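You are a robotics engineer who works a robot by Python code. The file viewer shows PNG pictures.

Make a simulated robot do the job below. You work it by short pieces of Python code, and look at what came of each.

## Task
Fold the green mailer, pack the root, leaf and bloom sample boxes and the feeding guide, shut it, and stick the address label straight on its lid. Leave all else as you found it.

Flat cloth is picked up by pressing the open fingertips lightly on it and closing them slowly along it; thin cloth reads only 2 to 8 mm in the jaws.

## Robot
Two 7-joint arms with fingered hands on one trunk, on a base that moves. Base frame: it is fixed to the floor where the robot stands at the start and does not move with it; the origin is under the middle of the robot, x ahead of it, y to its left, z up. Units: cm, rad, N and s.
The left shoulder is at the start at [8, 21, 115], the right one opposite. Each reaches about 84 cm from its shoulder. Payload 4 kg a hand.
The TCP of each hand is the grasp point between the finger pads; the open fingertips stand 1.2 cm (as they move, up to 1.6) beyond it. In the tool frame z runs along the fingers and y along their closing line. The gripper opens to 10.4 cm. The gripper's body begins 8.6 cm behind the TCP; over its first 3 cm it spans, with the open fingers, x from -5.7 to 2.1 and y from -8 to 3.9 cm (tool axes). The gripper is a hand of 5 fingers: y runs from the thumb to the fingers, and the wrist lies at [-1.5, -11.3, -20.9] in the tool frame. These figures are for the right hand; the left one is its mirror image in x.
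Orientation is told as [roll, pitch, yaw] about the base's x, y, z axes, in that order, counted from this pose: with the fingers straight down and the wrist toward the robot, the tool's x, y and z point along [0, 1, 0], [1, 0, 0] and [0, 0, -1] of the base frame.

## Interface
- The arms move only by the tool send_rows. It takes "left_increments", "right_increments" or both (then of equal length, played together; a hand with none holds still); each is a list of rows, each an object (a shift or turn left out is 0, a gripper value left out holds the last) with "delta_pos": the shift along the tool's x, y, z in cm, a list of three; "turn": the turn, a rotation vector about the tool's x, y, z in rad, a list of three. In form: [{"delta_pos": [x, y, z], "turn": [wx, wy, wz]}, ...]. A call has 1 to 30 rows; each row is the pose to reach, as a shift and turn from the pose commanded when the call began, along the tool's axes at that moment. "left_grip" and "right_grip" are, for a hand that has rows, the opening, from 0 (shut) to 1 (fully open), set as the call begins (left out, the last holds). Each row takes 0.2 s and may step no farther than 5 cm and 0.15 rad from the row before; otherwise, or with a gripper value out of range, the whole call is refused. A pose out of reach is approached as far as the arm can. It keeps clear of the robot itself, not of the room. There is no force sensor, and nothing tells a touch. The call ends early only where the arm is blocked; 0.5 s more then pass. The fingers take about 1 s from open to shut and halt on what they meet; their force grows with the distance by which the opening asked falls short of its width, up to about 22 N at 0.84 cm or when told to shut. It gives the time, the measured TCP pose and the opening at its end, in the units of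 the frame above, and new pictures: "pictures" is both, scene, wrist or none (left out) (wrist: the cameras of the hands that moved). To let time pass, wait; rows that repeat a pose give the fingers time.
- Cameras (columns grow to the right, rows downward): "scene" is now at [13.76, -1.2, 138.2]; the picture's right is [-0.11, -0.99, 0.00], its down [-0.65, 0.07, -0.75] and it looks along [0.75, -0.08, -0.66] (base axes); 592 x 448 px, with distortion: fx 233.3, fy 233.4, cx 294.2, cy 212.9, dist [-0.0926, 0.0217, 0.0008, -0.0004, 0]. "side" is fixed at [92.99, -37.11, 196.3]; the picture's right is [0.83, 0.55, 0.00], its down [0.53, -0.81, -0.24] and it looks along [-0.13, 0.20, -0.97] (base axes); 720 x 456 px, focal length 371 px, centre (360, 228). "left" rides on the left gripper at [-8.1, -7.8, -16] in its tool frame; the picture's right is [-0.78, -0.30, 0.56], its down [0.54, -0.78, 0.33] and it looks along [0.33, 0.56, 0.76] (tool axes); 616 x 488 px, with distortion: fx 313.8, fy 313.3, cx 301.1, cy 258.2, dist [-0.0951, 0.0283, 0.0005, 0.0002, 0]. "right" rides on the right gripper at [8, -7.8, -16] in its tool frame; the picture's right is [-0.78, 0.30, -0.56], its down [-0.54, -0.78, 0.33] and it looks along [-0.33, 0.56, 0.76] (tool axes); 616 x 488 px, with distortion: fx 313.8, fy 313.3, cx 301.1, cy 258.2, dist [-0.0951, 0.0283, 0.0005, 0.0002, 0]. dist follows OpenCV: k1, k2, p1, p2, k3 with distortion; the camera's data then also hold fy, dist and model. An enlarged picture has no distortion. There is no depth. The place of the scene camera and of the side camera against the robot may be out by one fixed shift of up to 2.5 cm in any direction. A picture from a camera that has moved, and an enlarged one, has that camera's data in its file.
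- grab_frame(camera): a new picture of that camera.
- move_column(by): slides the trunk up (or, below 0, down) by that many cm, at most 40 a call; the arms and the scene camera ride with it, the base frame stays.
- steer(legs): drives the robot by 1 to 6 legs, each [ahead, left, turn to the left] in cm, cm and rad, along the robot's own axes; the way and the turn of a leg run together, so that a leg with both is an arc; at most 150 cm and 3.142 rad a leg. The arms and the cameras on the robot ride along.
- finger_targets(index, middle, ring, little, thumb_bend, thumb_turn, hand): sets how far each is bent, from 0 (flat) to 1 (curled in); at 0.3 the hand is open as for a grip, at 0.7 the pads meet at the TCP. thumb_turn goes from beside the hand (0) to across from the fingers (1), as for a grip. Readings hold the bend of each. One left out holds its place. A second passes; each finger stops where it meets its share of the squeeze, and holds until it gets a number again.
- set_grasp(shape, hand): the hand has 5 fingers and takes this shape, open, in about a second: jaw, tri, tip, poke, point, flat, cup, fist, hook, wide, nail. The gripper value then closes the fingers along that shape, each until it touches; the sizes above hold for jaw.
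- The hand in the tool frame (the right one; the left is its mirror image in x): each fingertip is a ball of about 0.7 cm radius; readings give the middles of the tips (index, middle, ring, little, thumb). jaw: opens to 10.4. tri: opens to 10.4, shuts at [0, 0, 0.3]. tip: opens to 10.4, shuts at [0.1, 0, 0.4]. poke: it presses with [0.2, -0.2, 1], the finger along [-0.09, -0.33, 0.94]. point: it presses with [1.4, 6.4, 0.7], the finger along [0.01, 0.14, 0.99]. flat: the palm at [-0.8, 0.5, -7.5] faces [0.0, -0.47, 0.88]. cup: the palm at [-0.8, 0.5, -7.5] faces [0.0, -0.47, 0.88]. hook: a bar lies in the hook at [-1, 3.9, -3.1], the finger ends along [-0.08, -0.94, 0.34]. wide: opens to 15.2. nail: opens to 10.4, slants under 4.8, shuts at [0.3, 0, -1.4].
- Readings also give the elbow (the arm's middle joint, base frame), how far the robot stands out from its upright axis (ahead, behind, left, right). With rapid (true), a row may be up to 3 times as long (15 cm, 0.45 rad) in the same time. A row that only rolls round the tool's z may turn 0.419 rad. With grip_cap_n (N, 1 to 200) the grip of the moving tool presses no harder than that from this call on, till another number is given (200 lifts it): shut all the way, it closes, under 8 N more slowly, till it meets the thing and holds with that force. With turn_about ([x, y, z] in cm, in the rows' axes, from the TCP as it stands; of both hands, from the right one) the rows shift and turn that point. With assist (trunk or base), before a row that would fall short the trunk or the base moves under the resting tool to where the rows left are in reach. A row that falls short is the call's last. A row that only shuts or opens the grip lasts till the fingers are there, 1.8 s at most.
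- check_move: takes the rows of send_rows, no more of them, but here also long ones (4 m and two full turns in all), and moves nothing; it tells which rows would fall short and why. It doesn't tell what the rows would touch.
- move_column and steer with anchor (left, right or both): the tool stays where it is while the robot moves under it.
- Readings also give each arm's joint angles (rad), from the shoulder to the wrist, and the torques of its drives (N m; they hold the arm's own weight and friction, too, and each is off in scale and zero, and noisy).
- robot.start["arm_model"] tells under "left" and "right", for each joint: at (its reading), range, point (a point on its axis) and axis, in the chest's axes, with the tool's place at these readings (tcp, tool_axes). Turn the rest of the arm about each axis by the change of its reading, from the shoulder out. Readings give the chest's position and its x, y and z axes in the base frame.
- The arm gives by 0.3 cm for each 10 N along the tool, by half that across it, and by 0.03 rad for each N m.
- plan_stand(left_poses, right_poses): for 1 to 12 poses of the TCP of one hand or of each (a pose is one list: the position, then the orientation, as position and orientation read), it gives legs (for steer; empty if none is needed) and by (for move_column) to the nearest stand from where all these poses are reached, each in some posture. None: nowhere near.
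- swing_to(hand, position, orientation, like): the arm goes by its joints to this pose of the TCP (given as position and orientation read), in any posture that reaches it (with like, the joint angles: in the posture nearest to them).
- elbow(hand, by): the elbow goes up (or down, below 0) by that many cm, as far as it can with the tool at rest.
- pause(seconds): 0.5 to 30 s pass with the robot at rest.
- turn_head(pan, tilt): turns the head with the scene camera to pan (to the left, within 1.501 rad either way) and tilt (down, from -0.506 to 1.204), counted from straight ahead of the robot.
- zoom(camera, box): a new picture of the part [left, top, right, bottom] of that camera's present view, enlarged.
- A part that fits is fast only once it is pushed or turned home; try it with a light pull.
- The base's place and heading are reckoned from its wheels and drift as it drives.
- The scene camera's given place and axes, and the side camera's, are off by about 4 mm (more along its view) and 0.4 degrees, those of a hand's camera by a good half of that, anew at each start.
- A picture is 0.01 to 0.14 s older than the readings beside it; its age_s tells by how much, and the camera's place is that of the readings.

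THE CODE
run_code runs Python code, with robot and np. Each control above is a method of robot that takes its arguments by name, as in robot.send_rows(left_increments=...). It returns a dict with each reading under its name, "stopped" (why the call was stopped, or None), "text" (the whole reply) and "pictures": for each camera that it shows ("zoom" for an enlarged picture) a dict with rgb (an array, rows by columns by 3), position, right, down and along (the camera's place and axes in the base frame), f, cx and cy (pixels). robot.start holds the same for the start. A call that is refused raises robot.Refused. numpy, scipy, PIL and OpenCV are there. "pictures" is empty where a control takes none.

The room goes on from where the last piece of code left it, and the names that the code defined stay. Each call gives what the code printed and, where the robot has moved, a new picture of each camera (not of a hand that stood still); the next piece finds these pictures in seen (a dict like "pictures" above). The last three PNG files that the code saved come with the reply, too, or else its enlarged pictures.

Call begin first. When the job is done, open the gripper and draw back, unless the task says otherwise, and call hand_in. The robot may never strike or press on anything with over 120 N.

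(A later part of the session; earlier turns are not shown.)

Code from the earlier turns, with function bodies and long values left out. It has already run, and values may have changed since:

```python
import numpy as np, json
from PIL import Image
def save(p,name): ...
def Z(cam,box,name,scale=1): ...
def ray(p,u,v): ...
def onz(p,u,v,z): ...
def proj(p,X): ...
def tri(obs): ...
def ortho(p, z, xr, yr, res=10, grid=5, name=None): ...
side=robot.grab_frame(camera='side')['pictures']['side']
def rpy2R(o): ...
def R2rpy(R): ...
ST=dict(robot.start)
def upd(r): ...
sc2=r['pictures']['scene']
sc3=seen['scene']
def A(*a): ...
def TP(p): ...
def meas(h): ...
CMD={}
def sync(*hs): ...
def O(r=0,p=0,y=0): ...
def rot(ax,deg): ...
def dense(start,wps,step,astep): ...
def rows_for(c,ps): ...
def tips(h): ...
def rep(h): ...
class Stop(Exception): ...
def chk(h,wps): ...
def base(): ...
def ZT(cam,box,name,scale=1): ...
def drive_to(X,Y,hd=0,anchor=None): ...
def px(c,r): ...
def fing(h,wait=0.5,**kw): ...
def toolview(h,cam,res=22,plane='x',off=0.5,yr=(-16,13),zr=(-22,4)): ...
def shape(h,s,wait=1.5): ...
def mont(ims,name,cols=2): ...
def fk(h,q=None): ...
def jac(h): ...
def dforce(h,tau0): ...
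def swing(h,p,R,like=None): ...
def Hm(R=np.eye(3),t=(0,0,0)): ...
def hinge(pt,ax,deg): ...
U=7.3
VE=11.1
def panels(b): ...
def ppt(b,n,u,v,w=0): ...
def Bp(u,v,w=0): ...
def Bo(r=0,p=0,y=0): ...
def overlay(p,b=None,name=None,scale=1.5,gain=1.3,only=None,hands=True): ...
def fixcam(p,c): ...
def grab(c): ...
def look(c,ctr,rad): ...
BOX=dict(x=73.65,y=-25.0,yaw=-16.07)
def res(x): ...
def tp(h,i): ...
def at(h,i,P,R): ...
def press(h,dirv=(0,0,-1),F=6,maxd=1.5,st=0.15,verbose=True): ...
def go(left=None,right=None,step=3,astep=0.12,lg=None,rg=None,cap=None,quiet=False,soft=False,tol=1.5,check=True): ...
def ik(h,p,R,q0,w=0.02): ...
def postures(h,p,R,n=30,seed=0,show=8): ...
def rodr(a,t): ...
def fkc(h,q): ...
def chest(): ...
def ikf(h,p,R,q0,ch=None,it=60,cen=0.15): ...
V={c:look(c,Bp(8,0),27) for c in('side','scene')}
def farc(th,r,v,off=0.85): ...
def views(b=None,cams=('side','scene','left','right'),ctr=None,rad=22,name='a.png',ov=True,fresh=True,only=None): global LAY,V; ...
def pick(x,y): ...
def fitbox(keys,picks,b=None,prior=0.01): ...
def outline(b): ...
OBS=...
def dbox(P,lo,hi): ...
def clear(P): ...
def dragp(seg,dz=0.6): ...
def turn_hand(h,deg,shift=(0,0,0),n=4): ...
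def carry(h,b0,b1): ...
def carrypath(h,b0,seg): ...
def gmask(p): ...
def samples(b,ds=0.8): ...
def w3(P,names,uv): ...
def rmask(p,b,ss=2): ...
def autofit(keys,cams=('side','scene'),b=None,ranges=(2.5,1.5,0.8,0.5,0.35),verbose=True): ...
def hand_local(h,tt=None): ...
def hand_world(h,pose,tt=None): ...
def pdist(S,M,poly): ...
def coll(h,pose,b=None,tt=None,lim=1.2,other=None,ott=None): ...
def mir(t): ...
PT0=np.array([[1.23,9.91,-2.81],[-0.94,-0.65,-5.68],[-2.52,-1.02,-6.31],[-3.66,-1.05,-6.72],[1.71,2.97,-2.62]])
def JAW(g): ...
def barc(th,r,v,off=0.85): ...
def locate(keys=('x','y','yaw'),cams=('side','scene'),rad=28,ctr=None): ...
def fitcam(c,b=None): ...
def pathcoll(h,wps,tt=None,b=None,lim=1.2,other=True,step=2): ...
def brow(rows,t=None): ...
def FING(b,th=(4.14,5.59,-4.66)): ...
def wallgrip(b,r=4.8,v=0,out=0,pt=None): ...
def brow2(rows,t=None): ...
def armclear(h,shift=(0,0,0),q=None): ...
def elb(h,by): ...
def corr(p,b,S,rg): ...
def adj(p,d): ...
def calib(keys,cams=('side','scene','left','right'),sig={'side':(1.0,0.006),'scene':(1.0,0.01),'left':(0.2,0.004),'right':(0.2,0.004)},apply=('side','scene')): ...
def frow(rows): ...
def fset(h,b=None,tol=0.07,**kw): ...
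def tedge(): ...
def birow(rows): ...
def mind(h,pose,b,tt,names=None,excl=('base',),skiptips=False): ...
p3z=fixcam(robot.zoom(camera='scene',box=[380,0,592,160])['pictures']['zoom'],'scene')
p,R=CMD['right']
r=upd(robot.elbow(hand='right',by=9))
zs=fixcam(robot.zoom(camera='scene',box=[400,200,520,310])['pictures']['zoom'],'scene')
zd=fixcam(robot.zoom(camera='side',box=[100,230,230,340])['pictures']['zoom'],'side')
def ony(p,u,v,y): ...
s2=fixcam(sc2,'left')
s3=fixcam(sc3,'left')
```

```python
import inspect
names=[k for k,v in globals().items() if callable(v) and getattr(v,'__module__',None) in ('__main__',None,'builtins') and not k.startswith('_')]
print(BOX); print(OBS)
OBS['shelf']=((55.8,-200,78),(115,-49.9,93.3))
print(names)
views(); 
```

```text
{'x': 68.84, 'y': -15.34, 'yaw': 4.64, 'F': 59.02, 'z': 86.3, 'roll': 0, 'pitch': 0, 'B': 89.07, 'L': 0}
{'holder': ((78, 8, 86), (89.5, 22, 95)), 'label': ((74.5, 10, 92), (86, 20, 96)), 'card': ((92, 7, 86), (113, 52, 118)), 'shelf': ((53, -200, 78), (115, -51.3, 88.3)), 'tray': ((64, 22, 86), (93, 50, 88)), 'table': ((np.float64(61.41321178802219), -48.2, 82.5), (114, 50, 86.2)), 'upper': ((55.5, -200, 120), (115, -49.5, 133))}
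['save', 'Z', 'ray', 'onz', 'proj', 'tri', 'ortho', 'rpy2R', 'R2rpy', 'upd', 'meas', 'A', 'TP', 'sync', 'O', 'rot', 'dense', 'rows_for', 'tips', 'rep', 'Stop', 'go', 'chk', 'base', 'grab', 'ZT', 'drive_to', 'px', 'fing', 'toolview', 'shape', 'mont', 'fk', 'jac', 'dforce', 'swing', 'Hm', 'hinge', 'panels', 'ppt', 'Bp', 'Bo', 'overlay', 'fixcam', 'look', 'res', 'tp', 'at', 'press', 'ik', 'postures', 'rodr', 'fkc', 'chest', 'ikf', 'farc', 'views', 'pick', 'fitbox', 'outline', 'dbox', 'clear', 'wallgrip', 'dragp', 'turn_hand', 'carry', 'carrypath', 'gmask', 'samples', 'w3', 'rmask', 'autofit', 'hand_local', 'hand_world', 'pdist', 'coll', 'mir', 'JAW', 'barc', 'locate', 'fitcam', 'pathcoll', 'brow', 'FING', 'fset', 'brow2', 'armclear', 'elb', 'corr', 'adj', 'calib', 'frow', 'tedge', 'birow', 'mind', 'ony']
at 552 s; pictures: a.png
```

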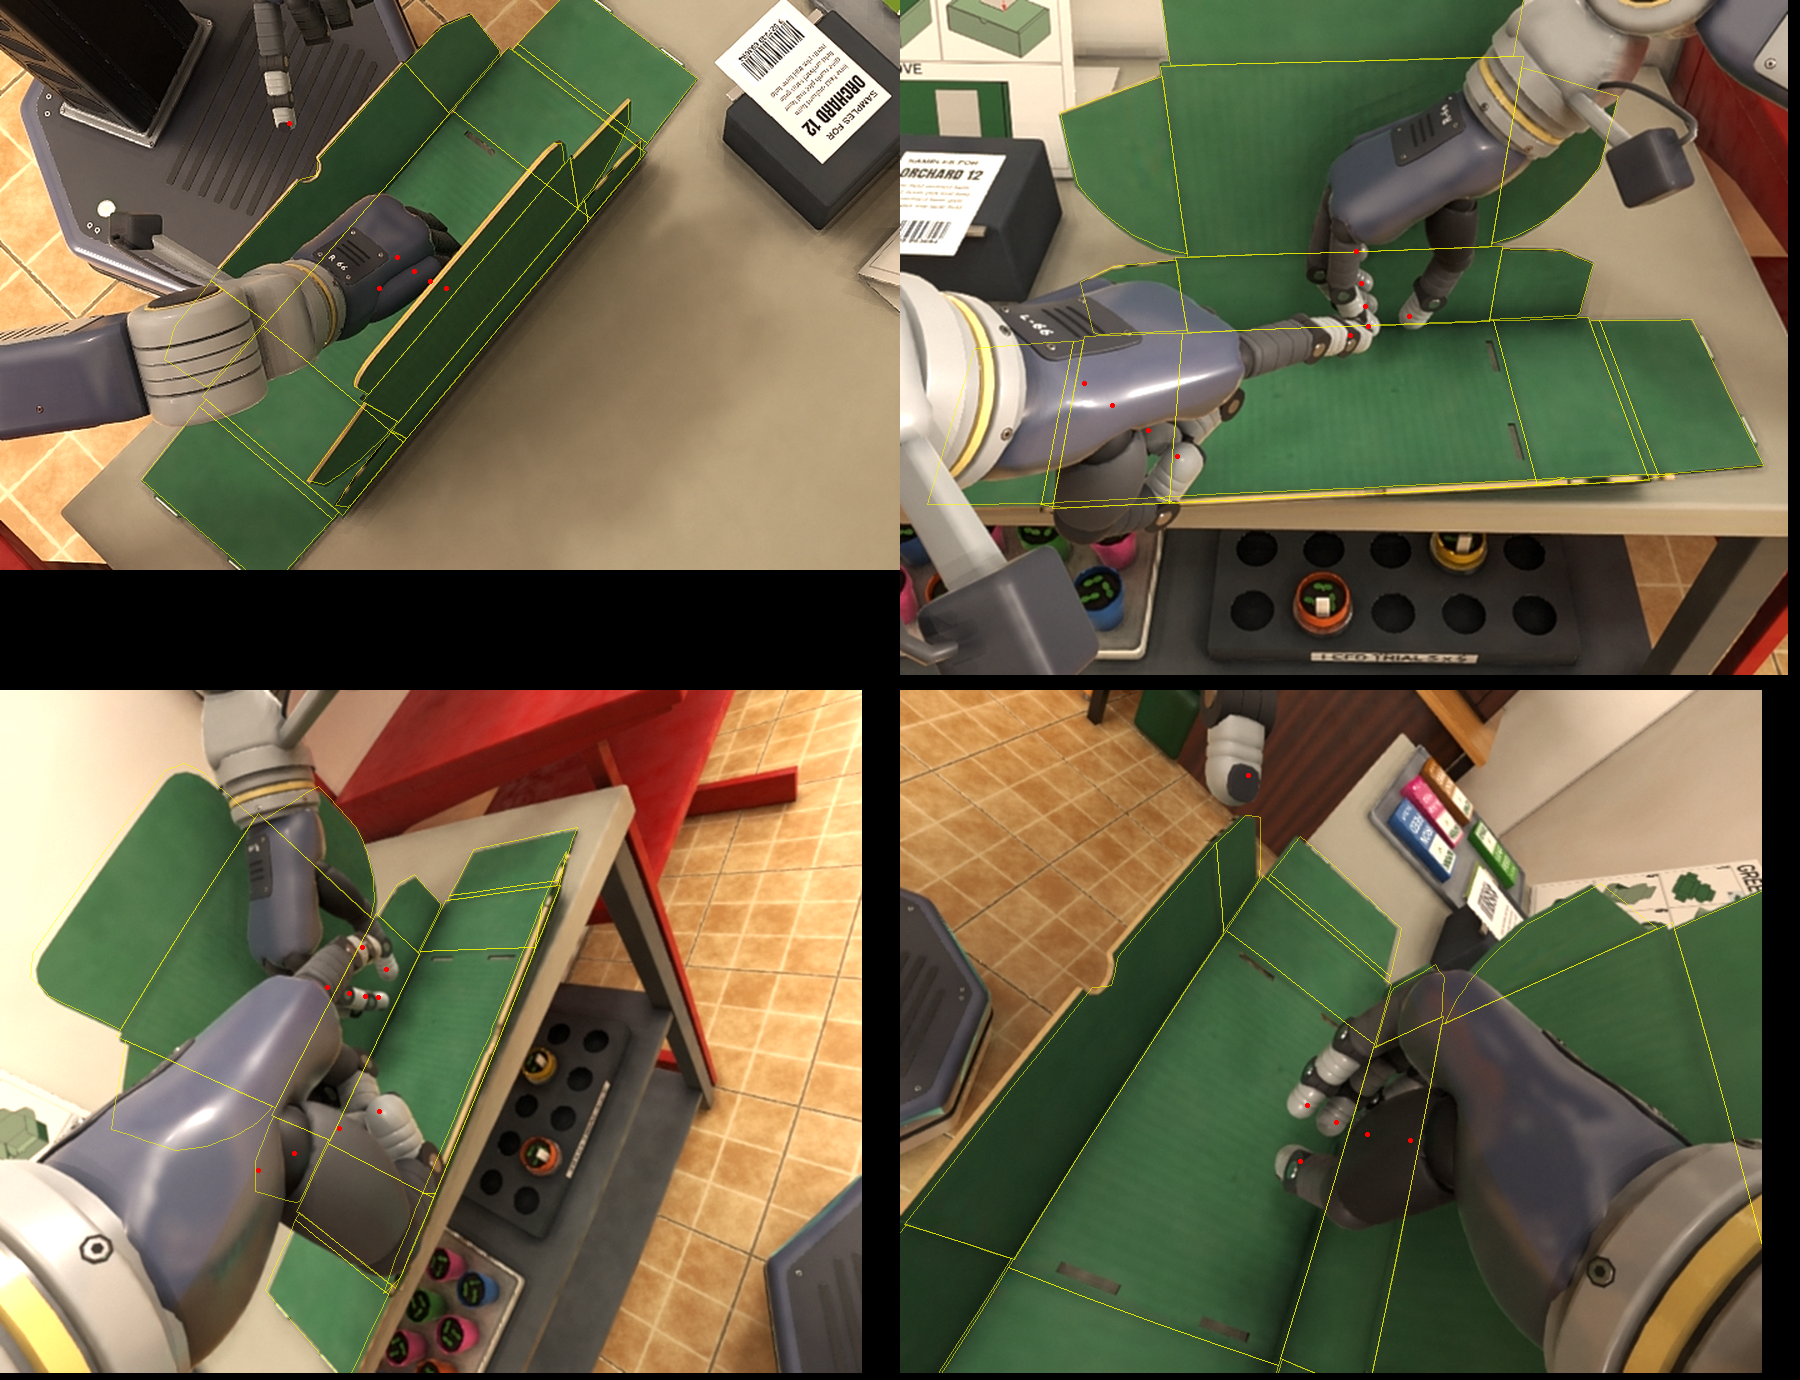

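```python
OBS['upper']=((55.5,-200,126),(115,-49.5,133))
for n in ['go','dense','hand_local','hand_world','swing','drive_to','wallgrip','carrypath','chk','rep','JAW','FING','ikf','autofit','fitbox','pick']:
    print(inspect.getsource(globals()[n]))
```

```text
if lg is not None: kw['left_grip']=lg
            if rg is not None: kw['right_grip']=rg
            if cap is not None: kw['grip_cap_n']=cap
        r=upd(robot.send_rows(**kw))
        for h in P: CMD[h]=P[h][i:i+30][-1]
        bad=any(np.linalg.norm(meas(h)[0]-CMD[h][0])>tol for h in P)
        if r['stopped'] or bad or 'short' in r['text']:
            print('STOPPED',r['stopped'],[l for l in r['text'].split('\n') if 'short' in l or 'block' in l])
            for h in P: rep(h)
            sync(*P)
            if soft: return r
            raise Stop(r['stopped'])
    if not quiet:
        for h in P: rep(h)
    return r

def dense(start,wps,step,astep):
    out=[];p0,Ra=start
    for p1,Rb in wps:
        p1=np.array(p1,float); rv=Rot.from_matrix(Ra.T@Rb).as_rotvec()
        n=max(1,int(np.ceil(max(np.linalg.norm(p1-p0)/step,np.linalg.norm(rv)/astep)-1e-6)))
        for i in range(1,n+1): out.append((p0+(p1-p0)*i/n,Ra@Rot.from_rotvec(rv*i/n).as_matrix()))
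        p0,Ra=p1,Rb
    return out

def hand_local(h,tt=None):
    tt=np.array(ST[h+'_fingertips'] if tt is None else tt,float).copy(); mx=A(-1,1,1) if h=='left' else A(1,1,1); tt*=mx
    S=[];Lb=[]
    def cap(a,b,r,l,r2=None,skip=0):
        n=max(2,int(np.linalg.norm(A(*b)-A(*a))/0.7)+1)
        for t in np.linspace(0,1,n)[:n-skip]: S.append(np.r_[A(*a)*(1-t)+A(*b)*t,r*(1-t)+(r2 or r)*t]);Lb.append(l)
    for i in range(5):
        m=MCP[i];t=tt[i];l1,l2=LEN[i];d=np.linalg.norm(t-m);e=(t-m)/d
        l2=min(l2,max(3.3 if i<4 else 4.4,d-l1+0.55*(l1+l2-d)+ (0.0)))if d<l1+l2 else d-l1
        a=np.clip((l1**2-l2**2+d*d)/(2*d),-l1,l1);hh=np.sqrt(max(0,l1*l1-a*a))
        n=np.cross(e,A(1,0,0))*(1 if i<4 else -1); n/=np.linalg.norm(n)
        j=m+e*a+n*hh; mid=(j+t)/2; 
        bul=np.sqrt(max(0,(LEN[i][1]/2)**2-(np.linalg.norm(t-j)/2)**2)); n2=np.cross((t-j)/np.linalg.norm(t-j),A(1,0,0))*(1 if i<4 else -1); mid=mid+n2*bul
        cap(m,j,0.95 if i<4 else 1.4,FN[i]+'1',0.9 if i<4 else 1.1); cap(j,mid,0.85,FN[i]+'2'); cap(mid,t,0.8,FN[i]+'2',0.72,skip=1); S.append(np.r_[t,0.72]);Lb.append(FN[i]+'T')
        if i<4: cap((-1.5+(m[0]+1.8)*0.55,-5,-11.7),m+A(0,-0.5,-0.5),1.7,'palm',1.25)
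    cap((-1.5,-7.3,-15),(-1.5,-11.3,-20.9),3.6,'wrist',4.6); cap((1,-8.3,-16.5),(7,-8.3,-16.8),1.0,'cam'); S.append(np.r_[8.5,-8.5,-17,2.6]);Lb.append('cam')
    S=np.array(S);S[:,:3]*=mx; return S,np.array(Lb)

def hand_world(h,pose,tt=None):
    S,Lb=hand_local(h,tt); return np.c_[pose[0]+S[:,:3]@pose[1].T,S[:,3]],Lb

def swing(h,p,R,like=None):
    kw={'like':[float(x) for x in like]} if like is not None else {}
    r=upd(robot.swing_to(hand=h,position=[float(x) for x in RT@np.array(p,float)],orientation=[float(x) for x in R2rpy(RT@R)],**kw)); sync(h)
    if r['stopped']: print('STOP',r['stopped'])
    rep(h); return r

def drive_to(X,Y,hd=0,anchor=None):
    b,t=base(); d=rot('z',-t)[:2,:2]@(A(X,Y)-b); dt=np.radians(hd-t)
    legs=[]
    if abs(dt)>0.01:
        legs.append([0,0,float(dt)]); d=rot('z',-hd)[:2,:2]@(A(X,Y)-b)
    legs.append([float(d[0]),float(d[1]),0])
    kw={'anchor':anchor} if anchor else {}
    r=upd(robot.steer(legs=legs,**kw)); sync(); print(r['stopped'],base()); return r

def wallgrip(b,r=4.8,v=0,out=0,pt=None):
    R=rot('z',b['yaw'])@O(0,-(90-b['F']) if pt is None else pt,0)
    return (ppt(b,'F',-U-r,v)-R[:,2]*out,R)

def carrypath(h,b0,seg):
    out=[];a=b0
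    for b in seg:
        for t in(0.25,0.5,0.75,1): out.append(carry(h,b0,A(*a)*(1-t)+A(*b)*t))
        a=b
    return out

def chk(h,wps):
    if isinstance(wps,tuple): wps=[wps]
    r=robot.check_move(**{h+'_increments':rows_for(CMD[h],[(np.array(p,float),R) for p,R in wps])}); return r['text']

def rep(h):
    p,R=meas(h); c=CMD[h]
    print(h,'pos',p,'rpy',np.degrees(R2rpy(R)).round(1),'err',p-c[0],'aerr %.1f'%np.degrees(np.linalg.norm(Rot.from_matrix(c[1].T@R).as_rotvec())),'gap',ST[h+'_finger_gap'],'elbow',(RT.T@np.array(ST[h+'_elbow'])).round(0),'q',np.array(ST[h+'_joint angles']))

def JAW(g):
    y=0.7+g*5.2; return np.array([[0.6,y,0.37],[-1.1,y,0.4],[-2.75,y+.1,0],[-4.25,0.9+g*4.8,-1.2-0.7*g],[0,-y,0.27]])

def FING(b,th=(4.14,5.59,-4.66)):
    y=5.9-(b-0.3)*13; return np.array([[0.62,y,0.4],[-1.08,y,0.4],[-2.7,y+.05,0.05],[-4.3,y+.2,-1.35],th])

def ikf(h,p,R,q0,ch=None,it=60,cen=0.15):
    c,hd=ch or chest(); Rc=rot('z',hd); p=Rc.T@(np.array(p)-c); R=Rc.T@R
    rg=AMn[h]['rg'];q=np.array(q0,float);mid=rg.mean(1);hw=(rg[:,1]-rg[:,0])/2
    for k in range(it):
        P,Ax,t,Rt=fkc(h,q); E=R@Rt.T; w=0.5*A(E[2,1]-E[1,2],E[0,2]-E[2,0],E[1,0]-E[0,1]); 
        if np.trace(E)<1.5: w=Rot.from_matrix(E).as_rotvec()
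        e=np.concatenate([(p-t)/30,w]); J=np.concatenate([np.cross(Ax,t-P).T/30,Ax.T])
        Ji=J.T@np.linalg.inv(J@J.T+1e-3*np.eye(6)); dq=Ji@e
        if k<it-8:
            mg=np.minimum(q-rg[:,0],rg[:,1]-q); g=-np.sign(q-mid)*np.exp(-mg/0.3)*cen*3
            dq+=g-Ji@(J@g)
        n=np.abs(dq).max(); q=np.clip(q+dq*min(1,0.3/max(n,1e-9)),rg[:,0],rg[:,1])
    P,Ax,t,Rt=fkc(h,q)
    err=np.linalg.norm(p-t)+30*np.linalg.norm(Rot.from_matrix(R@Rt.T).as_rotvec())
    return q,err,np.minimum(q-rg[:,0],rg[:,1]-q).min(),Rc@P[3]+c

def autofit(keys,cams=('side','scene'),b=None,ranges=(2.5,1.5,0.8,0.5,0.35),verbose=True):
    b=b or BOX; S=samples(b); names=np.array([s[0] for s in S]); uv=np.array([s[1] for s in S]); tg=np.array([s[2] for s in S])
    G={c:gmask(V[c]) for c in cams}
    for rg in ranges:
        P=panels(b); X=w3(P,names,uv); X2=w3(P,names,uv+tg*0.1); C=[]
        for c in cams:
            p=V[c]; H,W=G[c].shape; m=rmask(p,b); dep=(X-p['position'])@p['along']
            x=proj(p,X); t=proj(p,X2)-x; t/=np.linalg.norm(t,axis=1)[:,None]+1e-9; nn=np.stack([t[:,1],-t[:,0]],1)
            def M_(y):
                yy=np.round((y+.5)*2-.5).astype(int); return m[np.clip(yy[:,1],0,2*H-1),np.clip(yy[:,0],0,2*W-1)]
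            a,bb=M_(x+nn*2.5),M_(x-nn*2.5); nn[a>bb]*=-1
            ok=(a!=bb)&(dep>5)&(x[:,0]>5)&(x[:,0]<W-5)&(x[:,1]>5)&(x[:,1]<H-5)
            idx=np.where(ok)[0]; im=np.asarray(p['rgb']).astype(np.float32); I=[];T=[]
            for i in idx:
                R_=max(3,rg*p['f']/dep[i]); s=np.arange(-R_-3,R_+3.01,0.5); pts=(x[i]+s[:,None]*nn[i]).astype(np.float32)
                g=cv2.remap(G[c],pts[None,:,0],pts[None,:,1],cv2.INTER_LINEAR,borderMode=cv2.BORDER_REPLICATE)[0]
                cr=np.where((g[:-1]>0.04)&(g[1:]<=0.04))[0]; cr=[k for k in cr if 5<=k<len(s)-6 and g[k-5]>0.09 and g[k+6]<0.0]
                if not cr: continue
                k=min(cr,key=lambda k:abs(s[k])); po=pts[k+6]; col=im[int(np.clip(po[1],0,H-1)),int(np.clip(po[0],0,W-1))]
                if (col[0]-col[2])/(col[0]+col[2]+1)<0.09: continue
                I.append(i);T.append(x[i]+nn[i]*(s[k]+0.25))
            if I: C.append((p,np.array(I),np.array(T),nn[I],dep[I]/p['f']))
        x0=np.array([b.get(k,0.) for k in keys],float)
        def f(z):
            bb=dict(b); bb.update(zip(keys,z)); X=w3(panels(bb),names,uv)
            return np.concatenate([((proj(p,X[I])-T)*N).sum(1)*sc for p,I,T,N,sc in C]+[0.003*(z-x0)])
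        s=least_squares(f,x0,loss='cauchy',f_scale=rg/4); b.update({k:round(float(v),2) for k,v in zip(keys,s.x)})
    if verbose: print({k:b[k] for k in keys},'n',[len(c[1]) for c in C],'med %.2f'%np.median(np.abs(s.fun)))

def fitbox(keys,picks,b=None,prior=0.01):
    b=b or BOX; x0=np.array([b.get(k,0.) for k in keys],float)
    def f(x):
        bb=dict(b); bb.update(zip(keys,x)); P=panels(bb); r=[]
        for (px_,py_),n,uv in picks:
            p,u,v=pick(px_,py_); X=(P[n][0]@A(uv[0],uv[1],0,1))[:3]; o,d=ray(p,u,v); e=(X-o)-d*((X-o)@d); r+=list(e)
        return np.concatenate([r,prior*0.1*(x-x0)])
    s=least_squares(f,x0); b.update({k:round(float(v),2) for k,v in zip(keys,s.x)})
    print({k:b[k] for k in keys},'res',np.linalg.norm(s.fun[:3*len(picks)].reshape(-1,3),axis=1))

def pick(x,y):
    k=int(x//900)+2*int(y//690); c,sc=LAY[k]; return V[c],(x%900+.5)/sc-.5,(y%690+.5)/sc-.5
at 552 s; pictures: none, as the robot has not moved
```

```python
src=inspect.getsource(armclear).replace('6.3]]])','8.3]]])'); exec(src)
RH=at('right',JAW(0.12)[0],Bp(0.2,-1,1.45),rot('z',BOX['yaw'])@rot('y',-2)@O(0,0,90))
print(coll('right',RH)); print(chk('right',RH)); print(armclear('right'),armclear('left'))
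planF=[(42,5.3,-2.6,0,-20,-40),(56,5.2,-2.6,0,-20,-38),(75,5.2,-2.6,0,-20,-36),(95,5.2,-2.6,0,-18,-34),(118,5.2,-2.6,0,-14,-32),(140,5.1,-2.6,0,-8,-32)]
appr=[at('left',0,Bp(-14,0,10),Bo(0,-20,-42)),at('left',0,Bp(-13.5,-2,4),Bo(0,-20,-42))]
for ps in appr: print(ps[0],coll('left',ps,other=RH))
for row,ps in zip(planF,frow(planF)):
    b=dict(BOX,F=max(BOX['F'],row[0])); print(row,ps[0],coll('left',ps,b,other=RH),'|',coll('right',RH,b))
print(chk('left',appr+frow(planF)))
print(ST['left_fingertips'],PT0)
```

```text
base-indexT 0.6; base-middle2 1.0; L-palm 1.1; TABLE-indexT 0.8
every row is in reach
right fingertips at the last pose, as now bent (base frame): [[65.3, -28.1, 87.6], [66.9, -28.2, 87.7], [68.5, -28.3, 88.1], [70.1, -28.2, 89.4], [65.6, -30.8, 87.8]]
{} {}
[ 49.16 -10.58  90.67] 
[ 49.82 -12.53  84.67] 
(42, 5.3, -2.6, 0, -20, -40) [ 51.18 -13.05  83.18]  | base-indexT 0.6; base-middle2 1.0; L-palm 1.1; TABLE-indexT 0.8
(56, 5.2, -2.6, 0, -20, -38) [ 51.87 -13.19  84.11] F-indexT 0.7; F-index2 0.7 | base-indexT 0.6; base-middle2 1.0; L-palm 1.1; TABLE-indexT 0.8
(75, 5.2, -2.6, 0, -20, -36) [ 53.12 -13.3   85.07] F-indexT 0.3; F-index2 0.6 | base-indexT 0.6; base-middle2 1.0; L-palm 1.1; TABLE-indexT 0.8
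(95, 5.2, -2.6, 0, -18, -34) [ 54.53 -13.29  85.82] F-indexT 0.2; F-index2 0.8 | base-indexT 0.6; base-middle2 1.0; L-palm 1.1; TABLE-indexT 0.8
(118, 5.2, -2.6, 0, -14, -32) [ 56.09 -13.19  86.17] F-indexT 0.0; F-index2 0.9 | base-indexT 0.6; base-middle2 1.0; L-palm 1.1; TABLE-indexT 0.8
(140, 5.1, -2.6, 0, -8, -32) [ 57.32 -12.83  86.07] F-indexT -0.1; F-index2 0.8 | base-indexT 0.6; base-middle2 1.0; F-index1 1.1; L-palm 1.1; TABLE-indexT 0.8
every row is in reach
left fingertips at the last pose, as now bent (base frame): [[61.1, -29.1, 89.9], [54.2, -21.2, 90.6], [54.8, -19.7, 91.4], [55.3, -18.6, 92.1], [53.4, -22.5, 90.1]]
[[-1.21, 9.56, -2.51], [0.92, -0.36, -4.78], [2.49, -0.69, -5.56], [3.69, -0.9, -6.24], [-0.55, -0.3, -4.16]] [[ 1.23  9.91 -2.81]
 [-0.94 -0.65 -5.68]
 [-2.52 -1.02 -6.31]
 [-3.66 -1.05 -6.72]
 [ 1.71  2.97 -2.62]]
at 552 s; pictures: scene, side
```

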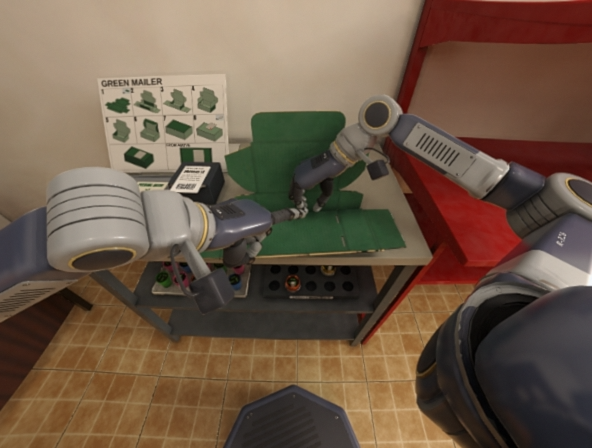

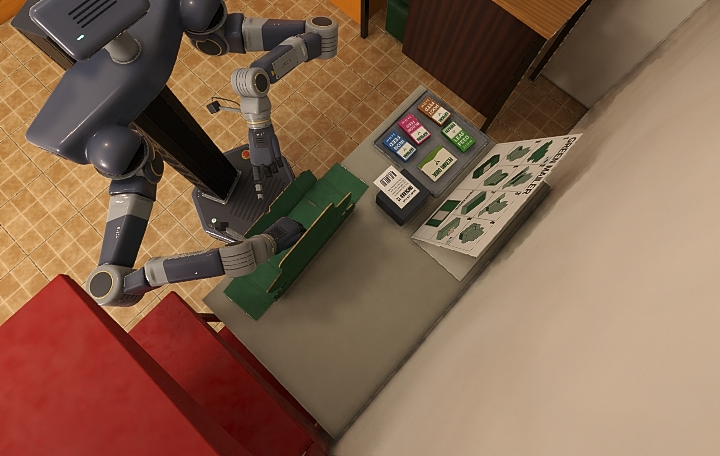

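```python
go(right=RH,step=1.5); press('right',F=16)
go(left=appr,step=2.5); print(armclear('right'),armclear('left'))
go(left=frow(planF[:3]),step=0.8)
print(tips('left')[0],farc(75,5.2,-2.6))
views(dict(BOX,F=75))
```

```text
right pos [ 69.85 -17.47  88.03] rpy [-2.   0.3 94.6] err [ 0.04  0.13 -0.11] aerr 0.3 gap 1.24 elbow [ 53. -53. 106.] q [ 1.12  1.49 -1.49  1.6   1.94 -1.19 -0.87]
right press [(0.15, 0.2), (0.3, 1.5), (0.45, 1.4), (0.6, 1.0), (0.75, 2.8), (0.9, 8.0), (1.05, 11.6), (1.2, 15.9), (1.35, 17.9)] tips z [87.23 87.21 87.7  88.97 87.3 ]
left pos [ 49.85 -12.41  84.89] rpy [ -0.  -19.9 -37.1] err [0.03 0.12 0.22] aerr 0.3 gap 8.55 elbow [31. 28. 93.] q [ 0.48  0.97 -1.74  2.21  0.33 -1.03  0.78]
{'shelf': 4.9, 'L': 2.6, 'T': 2.8, 'Dr': 2.3} {}
left pos [ 53.18 -13.21  85.21] rpy [  0.3 -19.8 -31.5] err [0.06 0.09 0.14] aerr 0.4 gap 8.54 elbow [33. 26. 92.] q [ 0.34  0.95 -1.62  2.12  0.3  -1.12  0.84]
[ 59.47 -18.54  90.71] [ 59.61 -18.7   91.1 ]
at 562 s; pictures: scene, right, left, side, a.png
```

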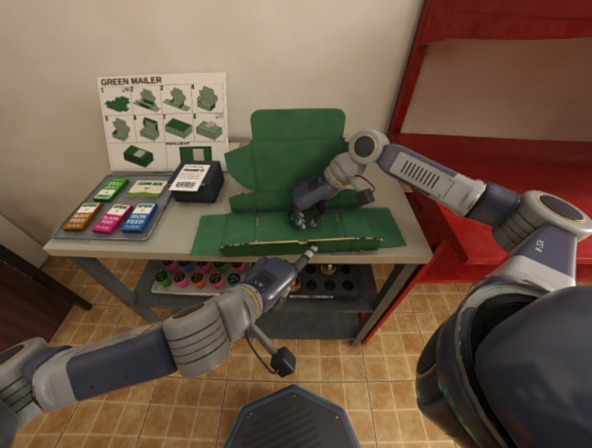

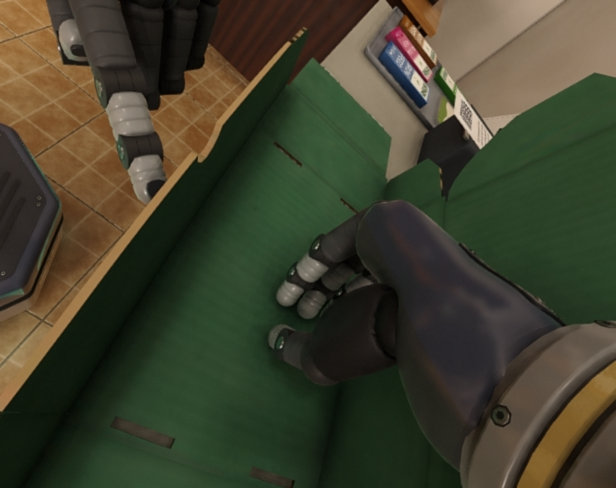

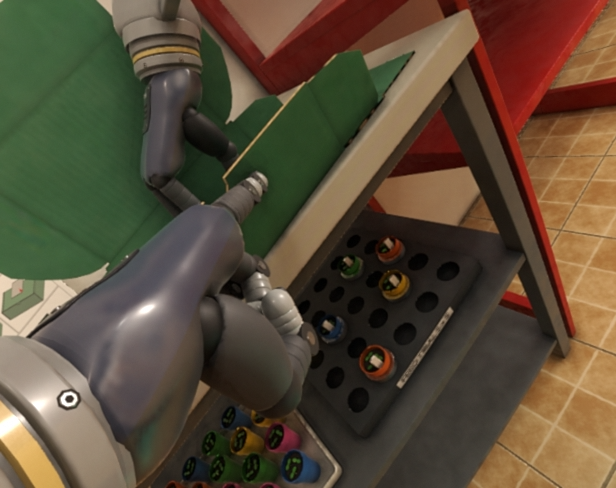

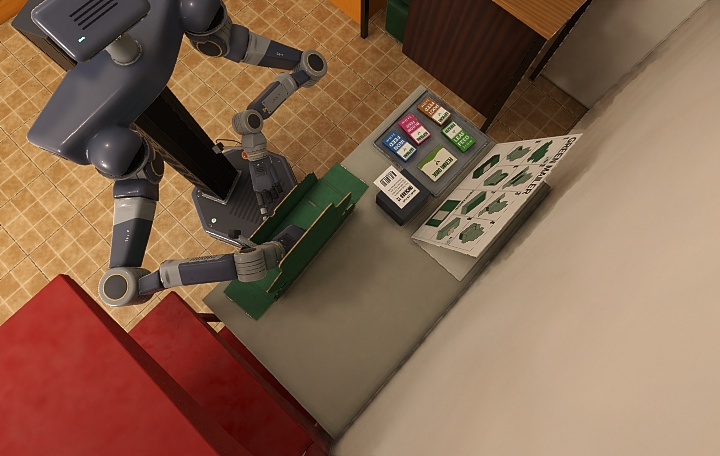

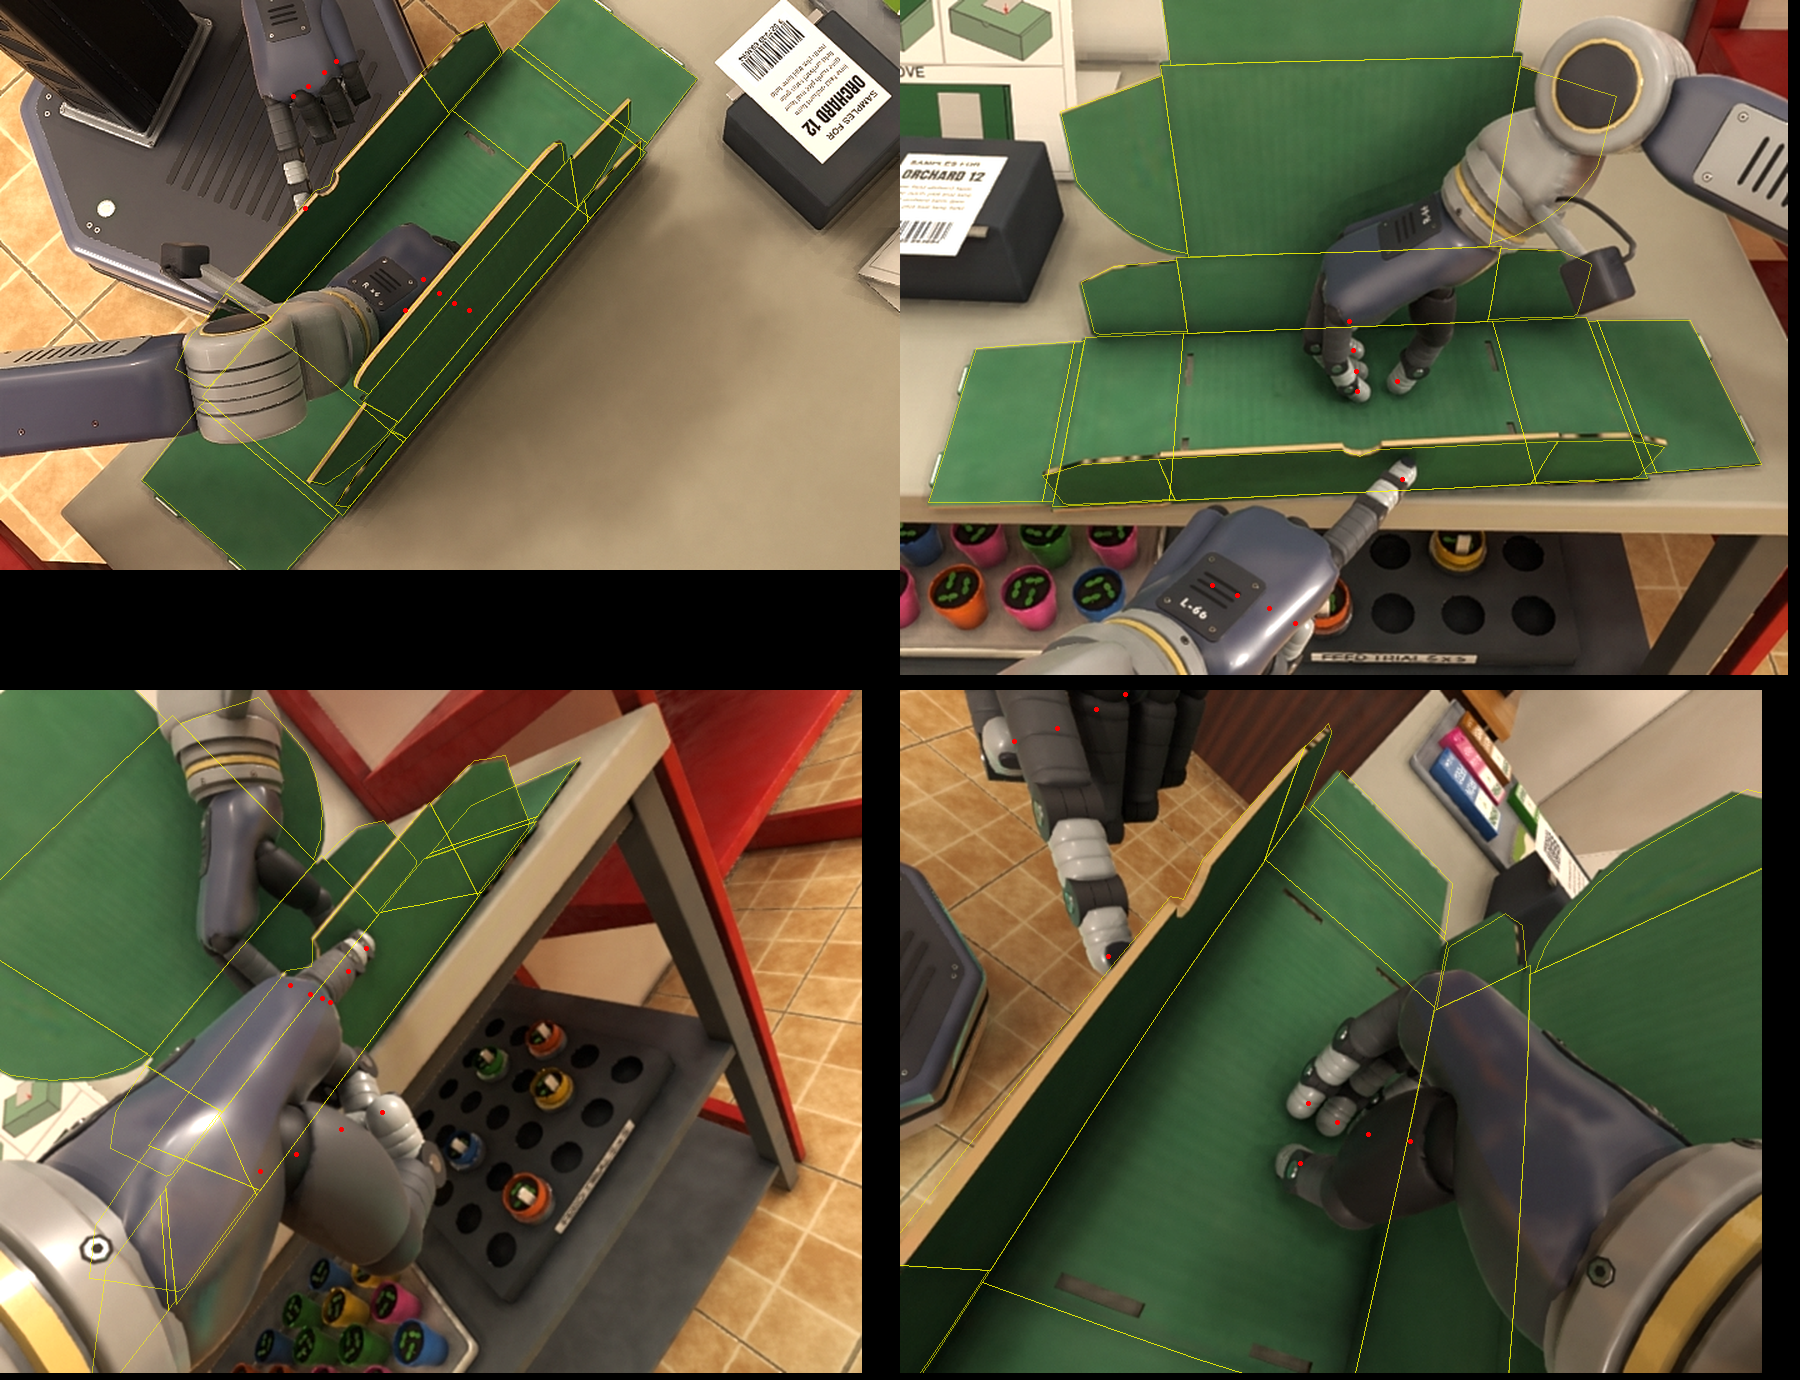

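```python
pf=planF[3:5]+[(136,5.1,-2.6,0,-9,-32)]
go(left=frow(pf),step=0.8)
print(tips('left')[0],farc(136,5.1,-2.6))
V['scene']=look('scene',Bp(0,0,3),22); V['side']=look('side',Bp(0,0,3),22)
Vs=dict(V)
go(left=frow(pf[::-1][1:]+planF[2:3]+[(66,5.2,-2.6,0,-20,-37)]),step=1.0)
BOX['F']=86
views(); calib(['x','y','yaw','B','F'],sig={'side':(0.2,0.001),'scene':(0.2,0.002),'left':(0.15,0.004),'right':(0.15,0.004)},apply=()); views(fresh=False)
bb=dict(BOX,F=130); V0=dict(V); V.update({k:Vs[k] for k in('side','scene')}); autofit(['F'],b=bb); V.update(V0)
```

```text
left pos [ 57.3  -12.83  86.55] rpy [  0.2  -9.7 -27.4] err [0.19 0.05 0.42] aerr 0.8 gap 8.64 elbow [38. 23. 96.] q [ 0.15  1.11 -1.41  1.91  0.6  -1.28  0.8 ]
[ 64.66 -18.44  90.68] [ 64.84 -18.27  90.45]
left pos [ 52.74 -13.2   84.56] rpy [  0.1 -20.1 -32.4] err [ 0.25  0.05 -0.11] aerr 0.2 gap 8.55 elbow [32. 26. 92.] q [ 0.36  0.94 -1.65  2.12  0.29 -1.1   0.83]
{'x': 68.82, 'y': -15.27, 'yaw': 4.75, 'B': 89.64, 'F': 89.2} [173, 200, 110, 148]
side [-0.05  0.07 -0.03] [0.02 0.01 0.01]
scene [ 0.11  0.01 -0.07] [-0.01 -0.01 -0.02]
left [ 0.05 -0.02  0.16] [ 0.1  -0.2  -0.07]
right [-0.09 -0.03  0.16] [ 0.22  0.07 -0.07]
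{'F': 108.73} n [222, 155] med 0.07
at 567 s; pictures: scene, left, side, a.png
```

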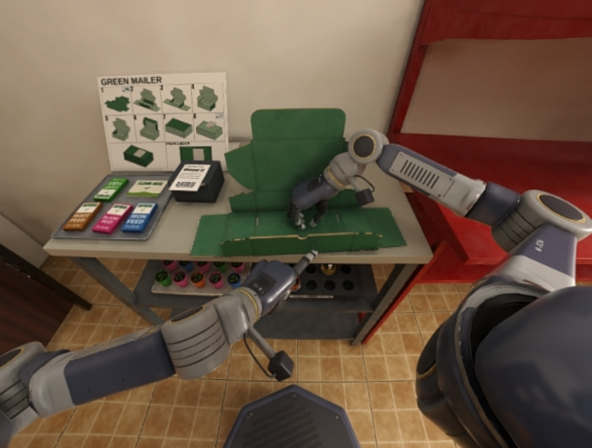

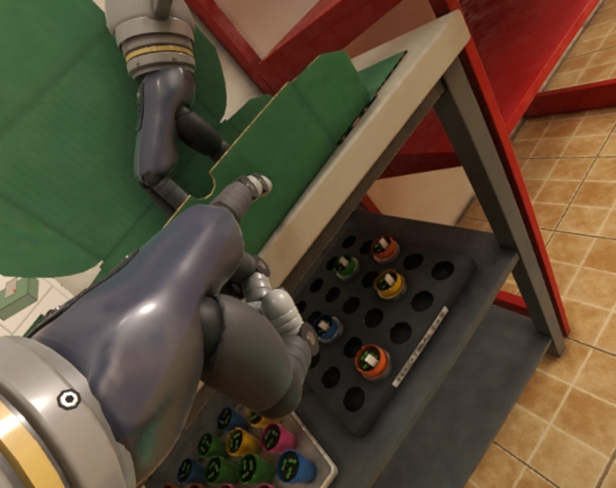

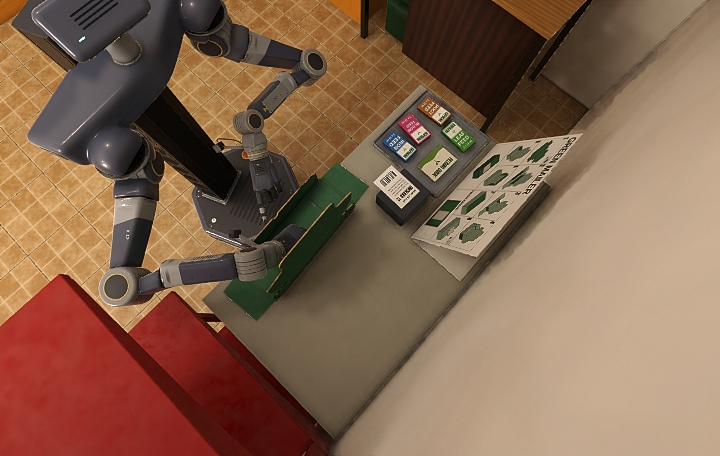

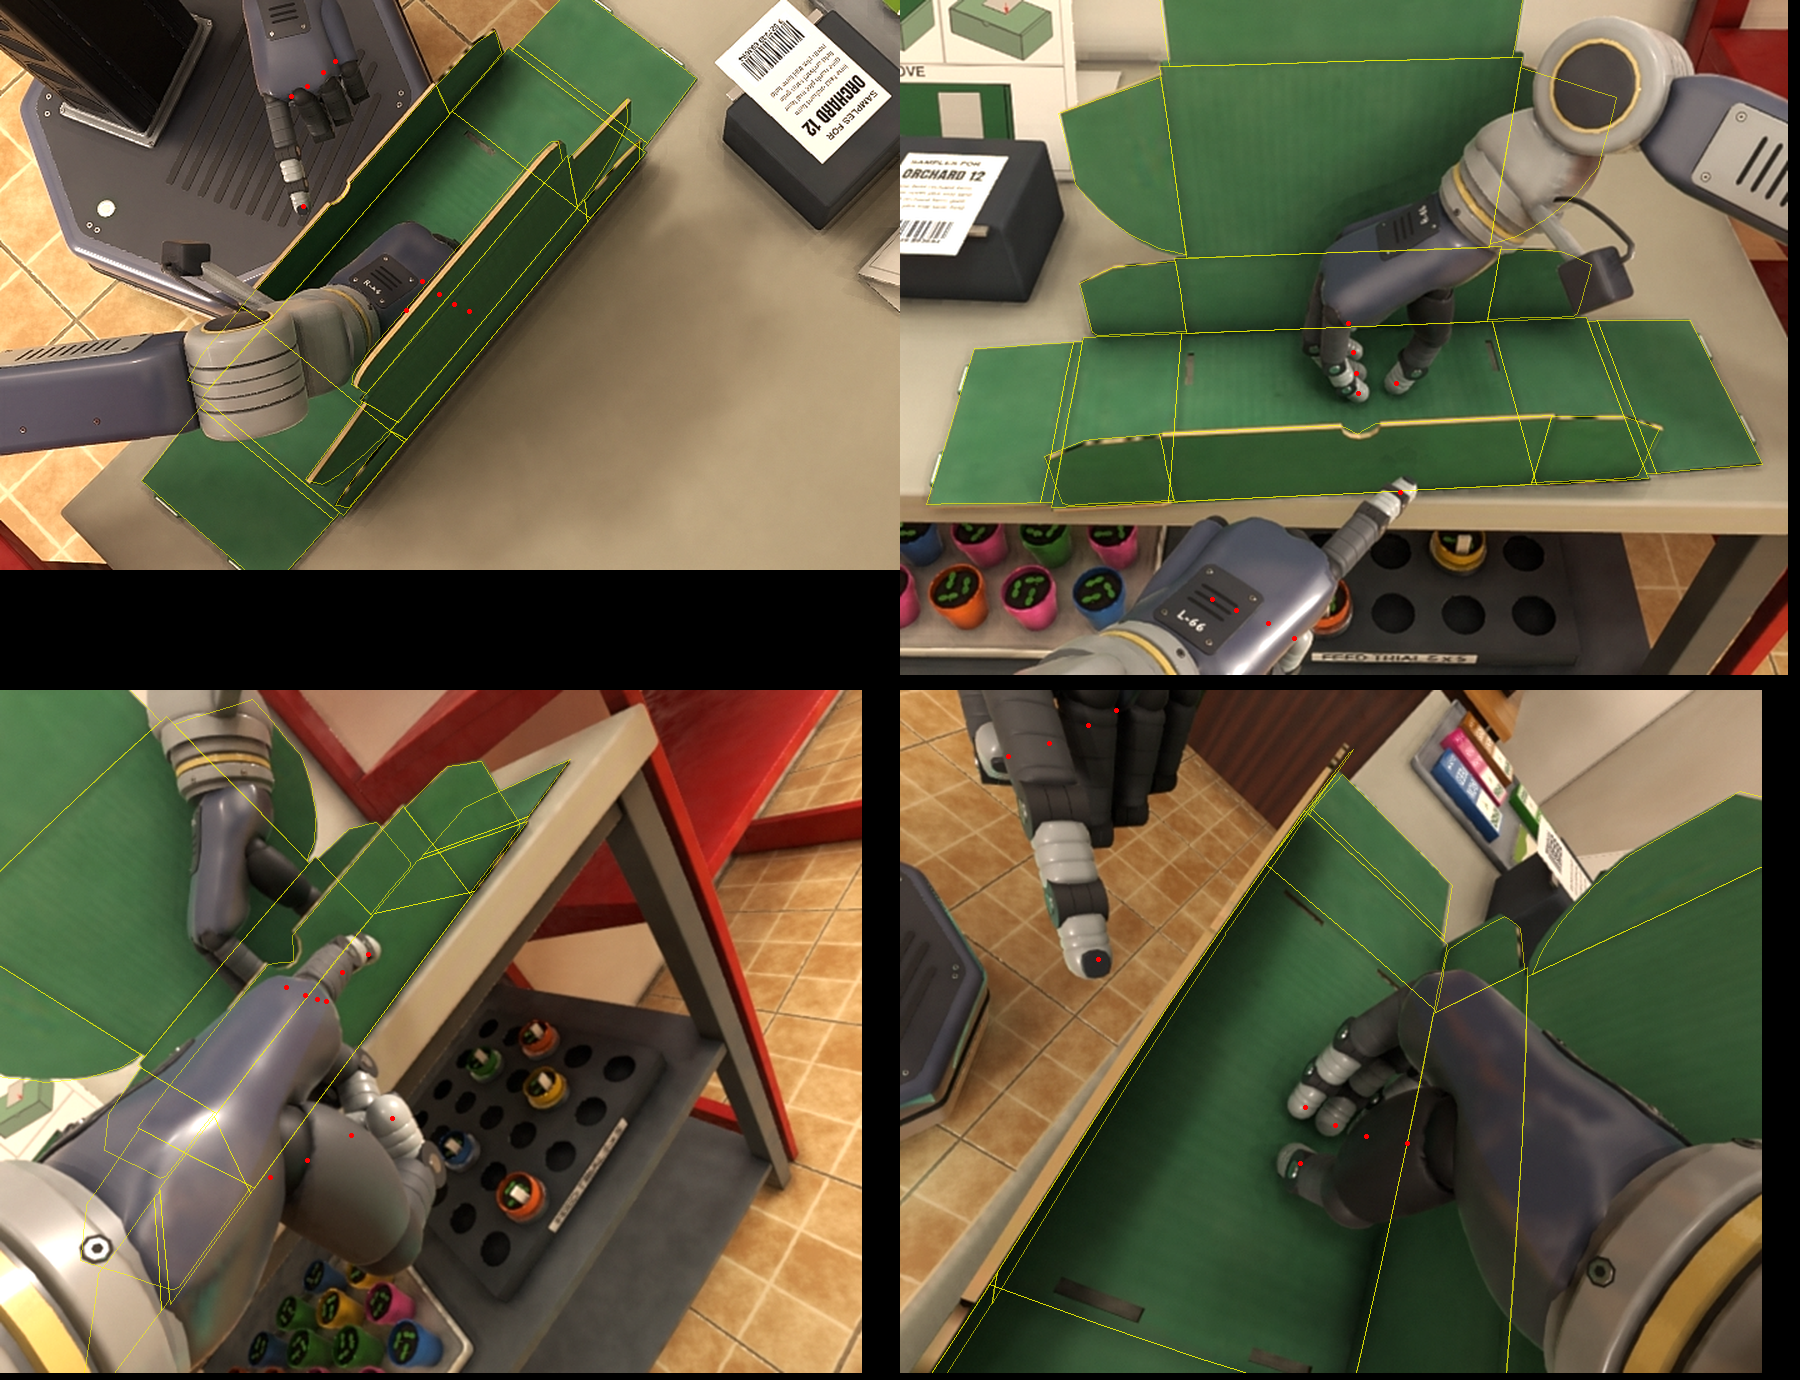

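```python
def earc(fb,s,th,r=4.8,w=3.2,off=0.85):
    t=np.radians(th)  # fb=-1 front,+1 back ; s=+1 left
    return Bp(fb*(U-r*np.sin(t)+off*np.cos(t)), s*(VE+r*np.cos(t)+off*np.sin(t)), w)
def erow(h,fb,s,rows,tipv=None):
    tv=(mir(PT0) if h=='left' else PT0)[0] if tipv is None else tipv
    return [at(h,tv,earc(fb,s,th,r,w),Bo(rl,pt,yw)) for th,r,w,rl,pt,yw in rows]
def eplan(h,fb,s,rows,tipv=None,tt=None):
    key='E'+('F' if fb<0 else 'B')+('l' if s>0 else 'r'); o='right' if h=='left' else 'left'; q=np.array(ST[h+'_joint angles'])
    for row,ps in zip(rows,erow(h,fb,s,rows,tipv)):
        b=dict(BOX); b[key]=max(BOX.get(key,0),row[0]); q,e,m,el=ikf(h,ps[0],ps[1],q)
        print(row,ps[0],'ik %.1f m%.2f'%(e,m),el.round(0),coll(h,ps,b,tt,other=CMD[o]),'|',coll(o,CMD[o],b) if 0 else '',armclear(h,q=q))
def lin(keys,n):
    K=np.array(keys,float); out=[]
    for th in np.arange(K[0,0],K[-1,0]+1e-6,n).tolist()+[K[-1,0]]:
        if out and abs(out[-1][0]-th)<1e-6: continue
        out.append(tuple(round(float(np.interp(th,K[:,0],K[:,i])),2) for i in range(K.shape[1])))
    return out
pEFl=lin([(-20,4.8,3.2,0,0,-35),(0,4.8,3.2,0,0,-38),(70,4.8,3.2,0,8,-65),(142,4.8,3.2,0,8,-92)],18)
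eplan('left',-1,1,pEFl)
w0=[at('left',0,Bp(-12,-1,4.5),Bo(0,-18,-37)),at('left',0,Bp(-12,15,4.5),Bo(0,0,-35))]
pathcoll('left',w0+erow('left',-1,1,pEFl[:1]))
print(chk('left',w0+erow('left',-1,1,pEFl)))
```

```text
(-20.0, 4.8, 3.2, 0.0, 0.0, -35.0) [49.9   5.25 86.69] ik 0.0 m0.42 [ 23.  35. 100.]  |  {}
(-2.0, 4.8, 3.2, 0.0, 0.0, -37.7) [51.57  6.28 86.69] ik 0.0 m0.51 [23. 35. 99.] EFl-indexT 0.3; EFl-index2 0.6 |  {}
(16.0, 4.8, 3.2, 0.0, 1.83, -44.17) [53.79  7.36 87.01] ik 0.0 m0.65 [ 25.  35. 100.] EFl-indexT 0.2; EFl-index2 0.5 |  {}
(34.0, 4.8, 3.2, 0.0, 3.89, -51.11) [56.16  7.93 87.37] ik 0.0 m0.75 [ 28.  34. 101.] EFl-indexT 0.3; EFl-index2 0.6 |  {}
(52.0, 4.8, 3.2, 0.0, 5.94, -58.06) [58.5   7.94 87.73] ik 0.0 m0.70 [ 31.  33. 102.] EFl-indexT 0.4; EFl-index2 0.7 |  {}
(70.0, 4.8, 3.2, 0.0, 8.0, -65.0) [60.63  7.44 88.1 ] ik 0.0 m0.66 [ 33.  32. 103.] EFl-indexT 0.4; EFl-index2 0.7 |  {}
(88.0, 4.8, 3.2, 0.0, 8.0, -71.75) [62.44  6.47 88.1 ] ik 0.0 m0.63 [ 35.  30. 104.] EFl-indexT 0.5; EFl-index2 0.7 |  {}
(106.0, 4.8, 3.2, 0.0, 8.0, -78.5) [63.82  5.23 88.1 ] ik 0.0 m0.60 [ 37.  28. 104.] EFl-indexT 0.5; EFl-index2 0.7 |  {}
(124.0, 4.8, 3.2, 0.0, 8.0, -85.25) [64.76  3.85 88.1 ] ik 0.0 m0.56 [ 39.  27. 105.] EFl-indexT 0.5; EFl-index2 0.7 |  {}
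(142.0, 4.8, 3.2, 0.0, 8.0, -92.0) [65.25  2.49 88.1 ] ik 0.0 m0.52 [ 40.  25. 105.] EFl-indexT 0.5; EFl-index2 0.6 |  {}
every row is in reach
left fingertips at the last pose, as now bent (base frame): [[62.6, -18.5, 89.2], [65.8, -9.2, 92.8], [67.4, -9.2, 93.6], [68.6, -9.3, 94.3], [64.3, -9.0, 92.2]]
at 567 s; pictures: scene, side
```

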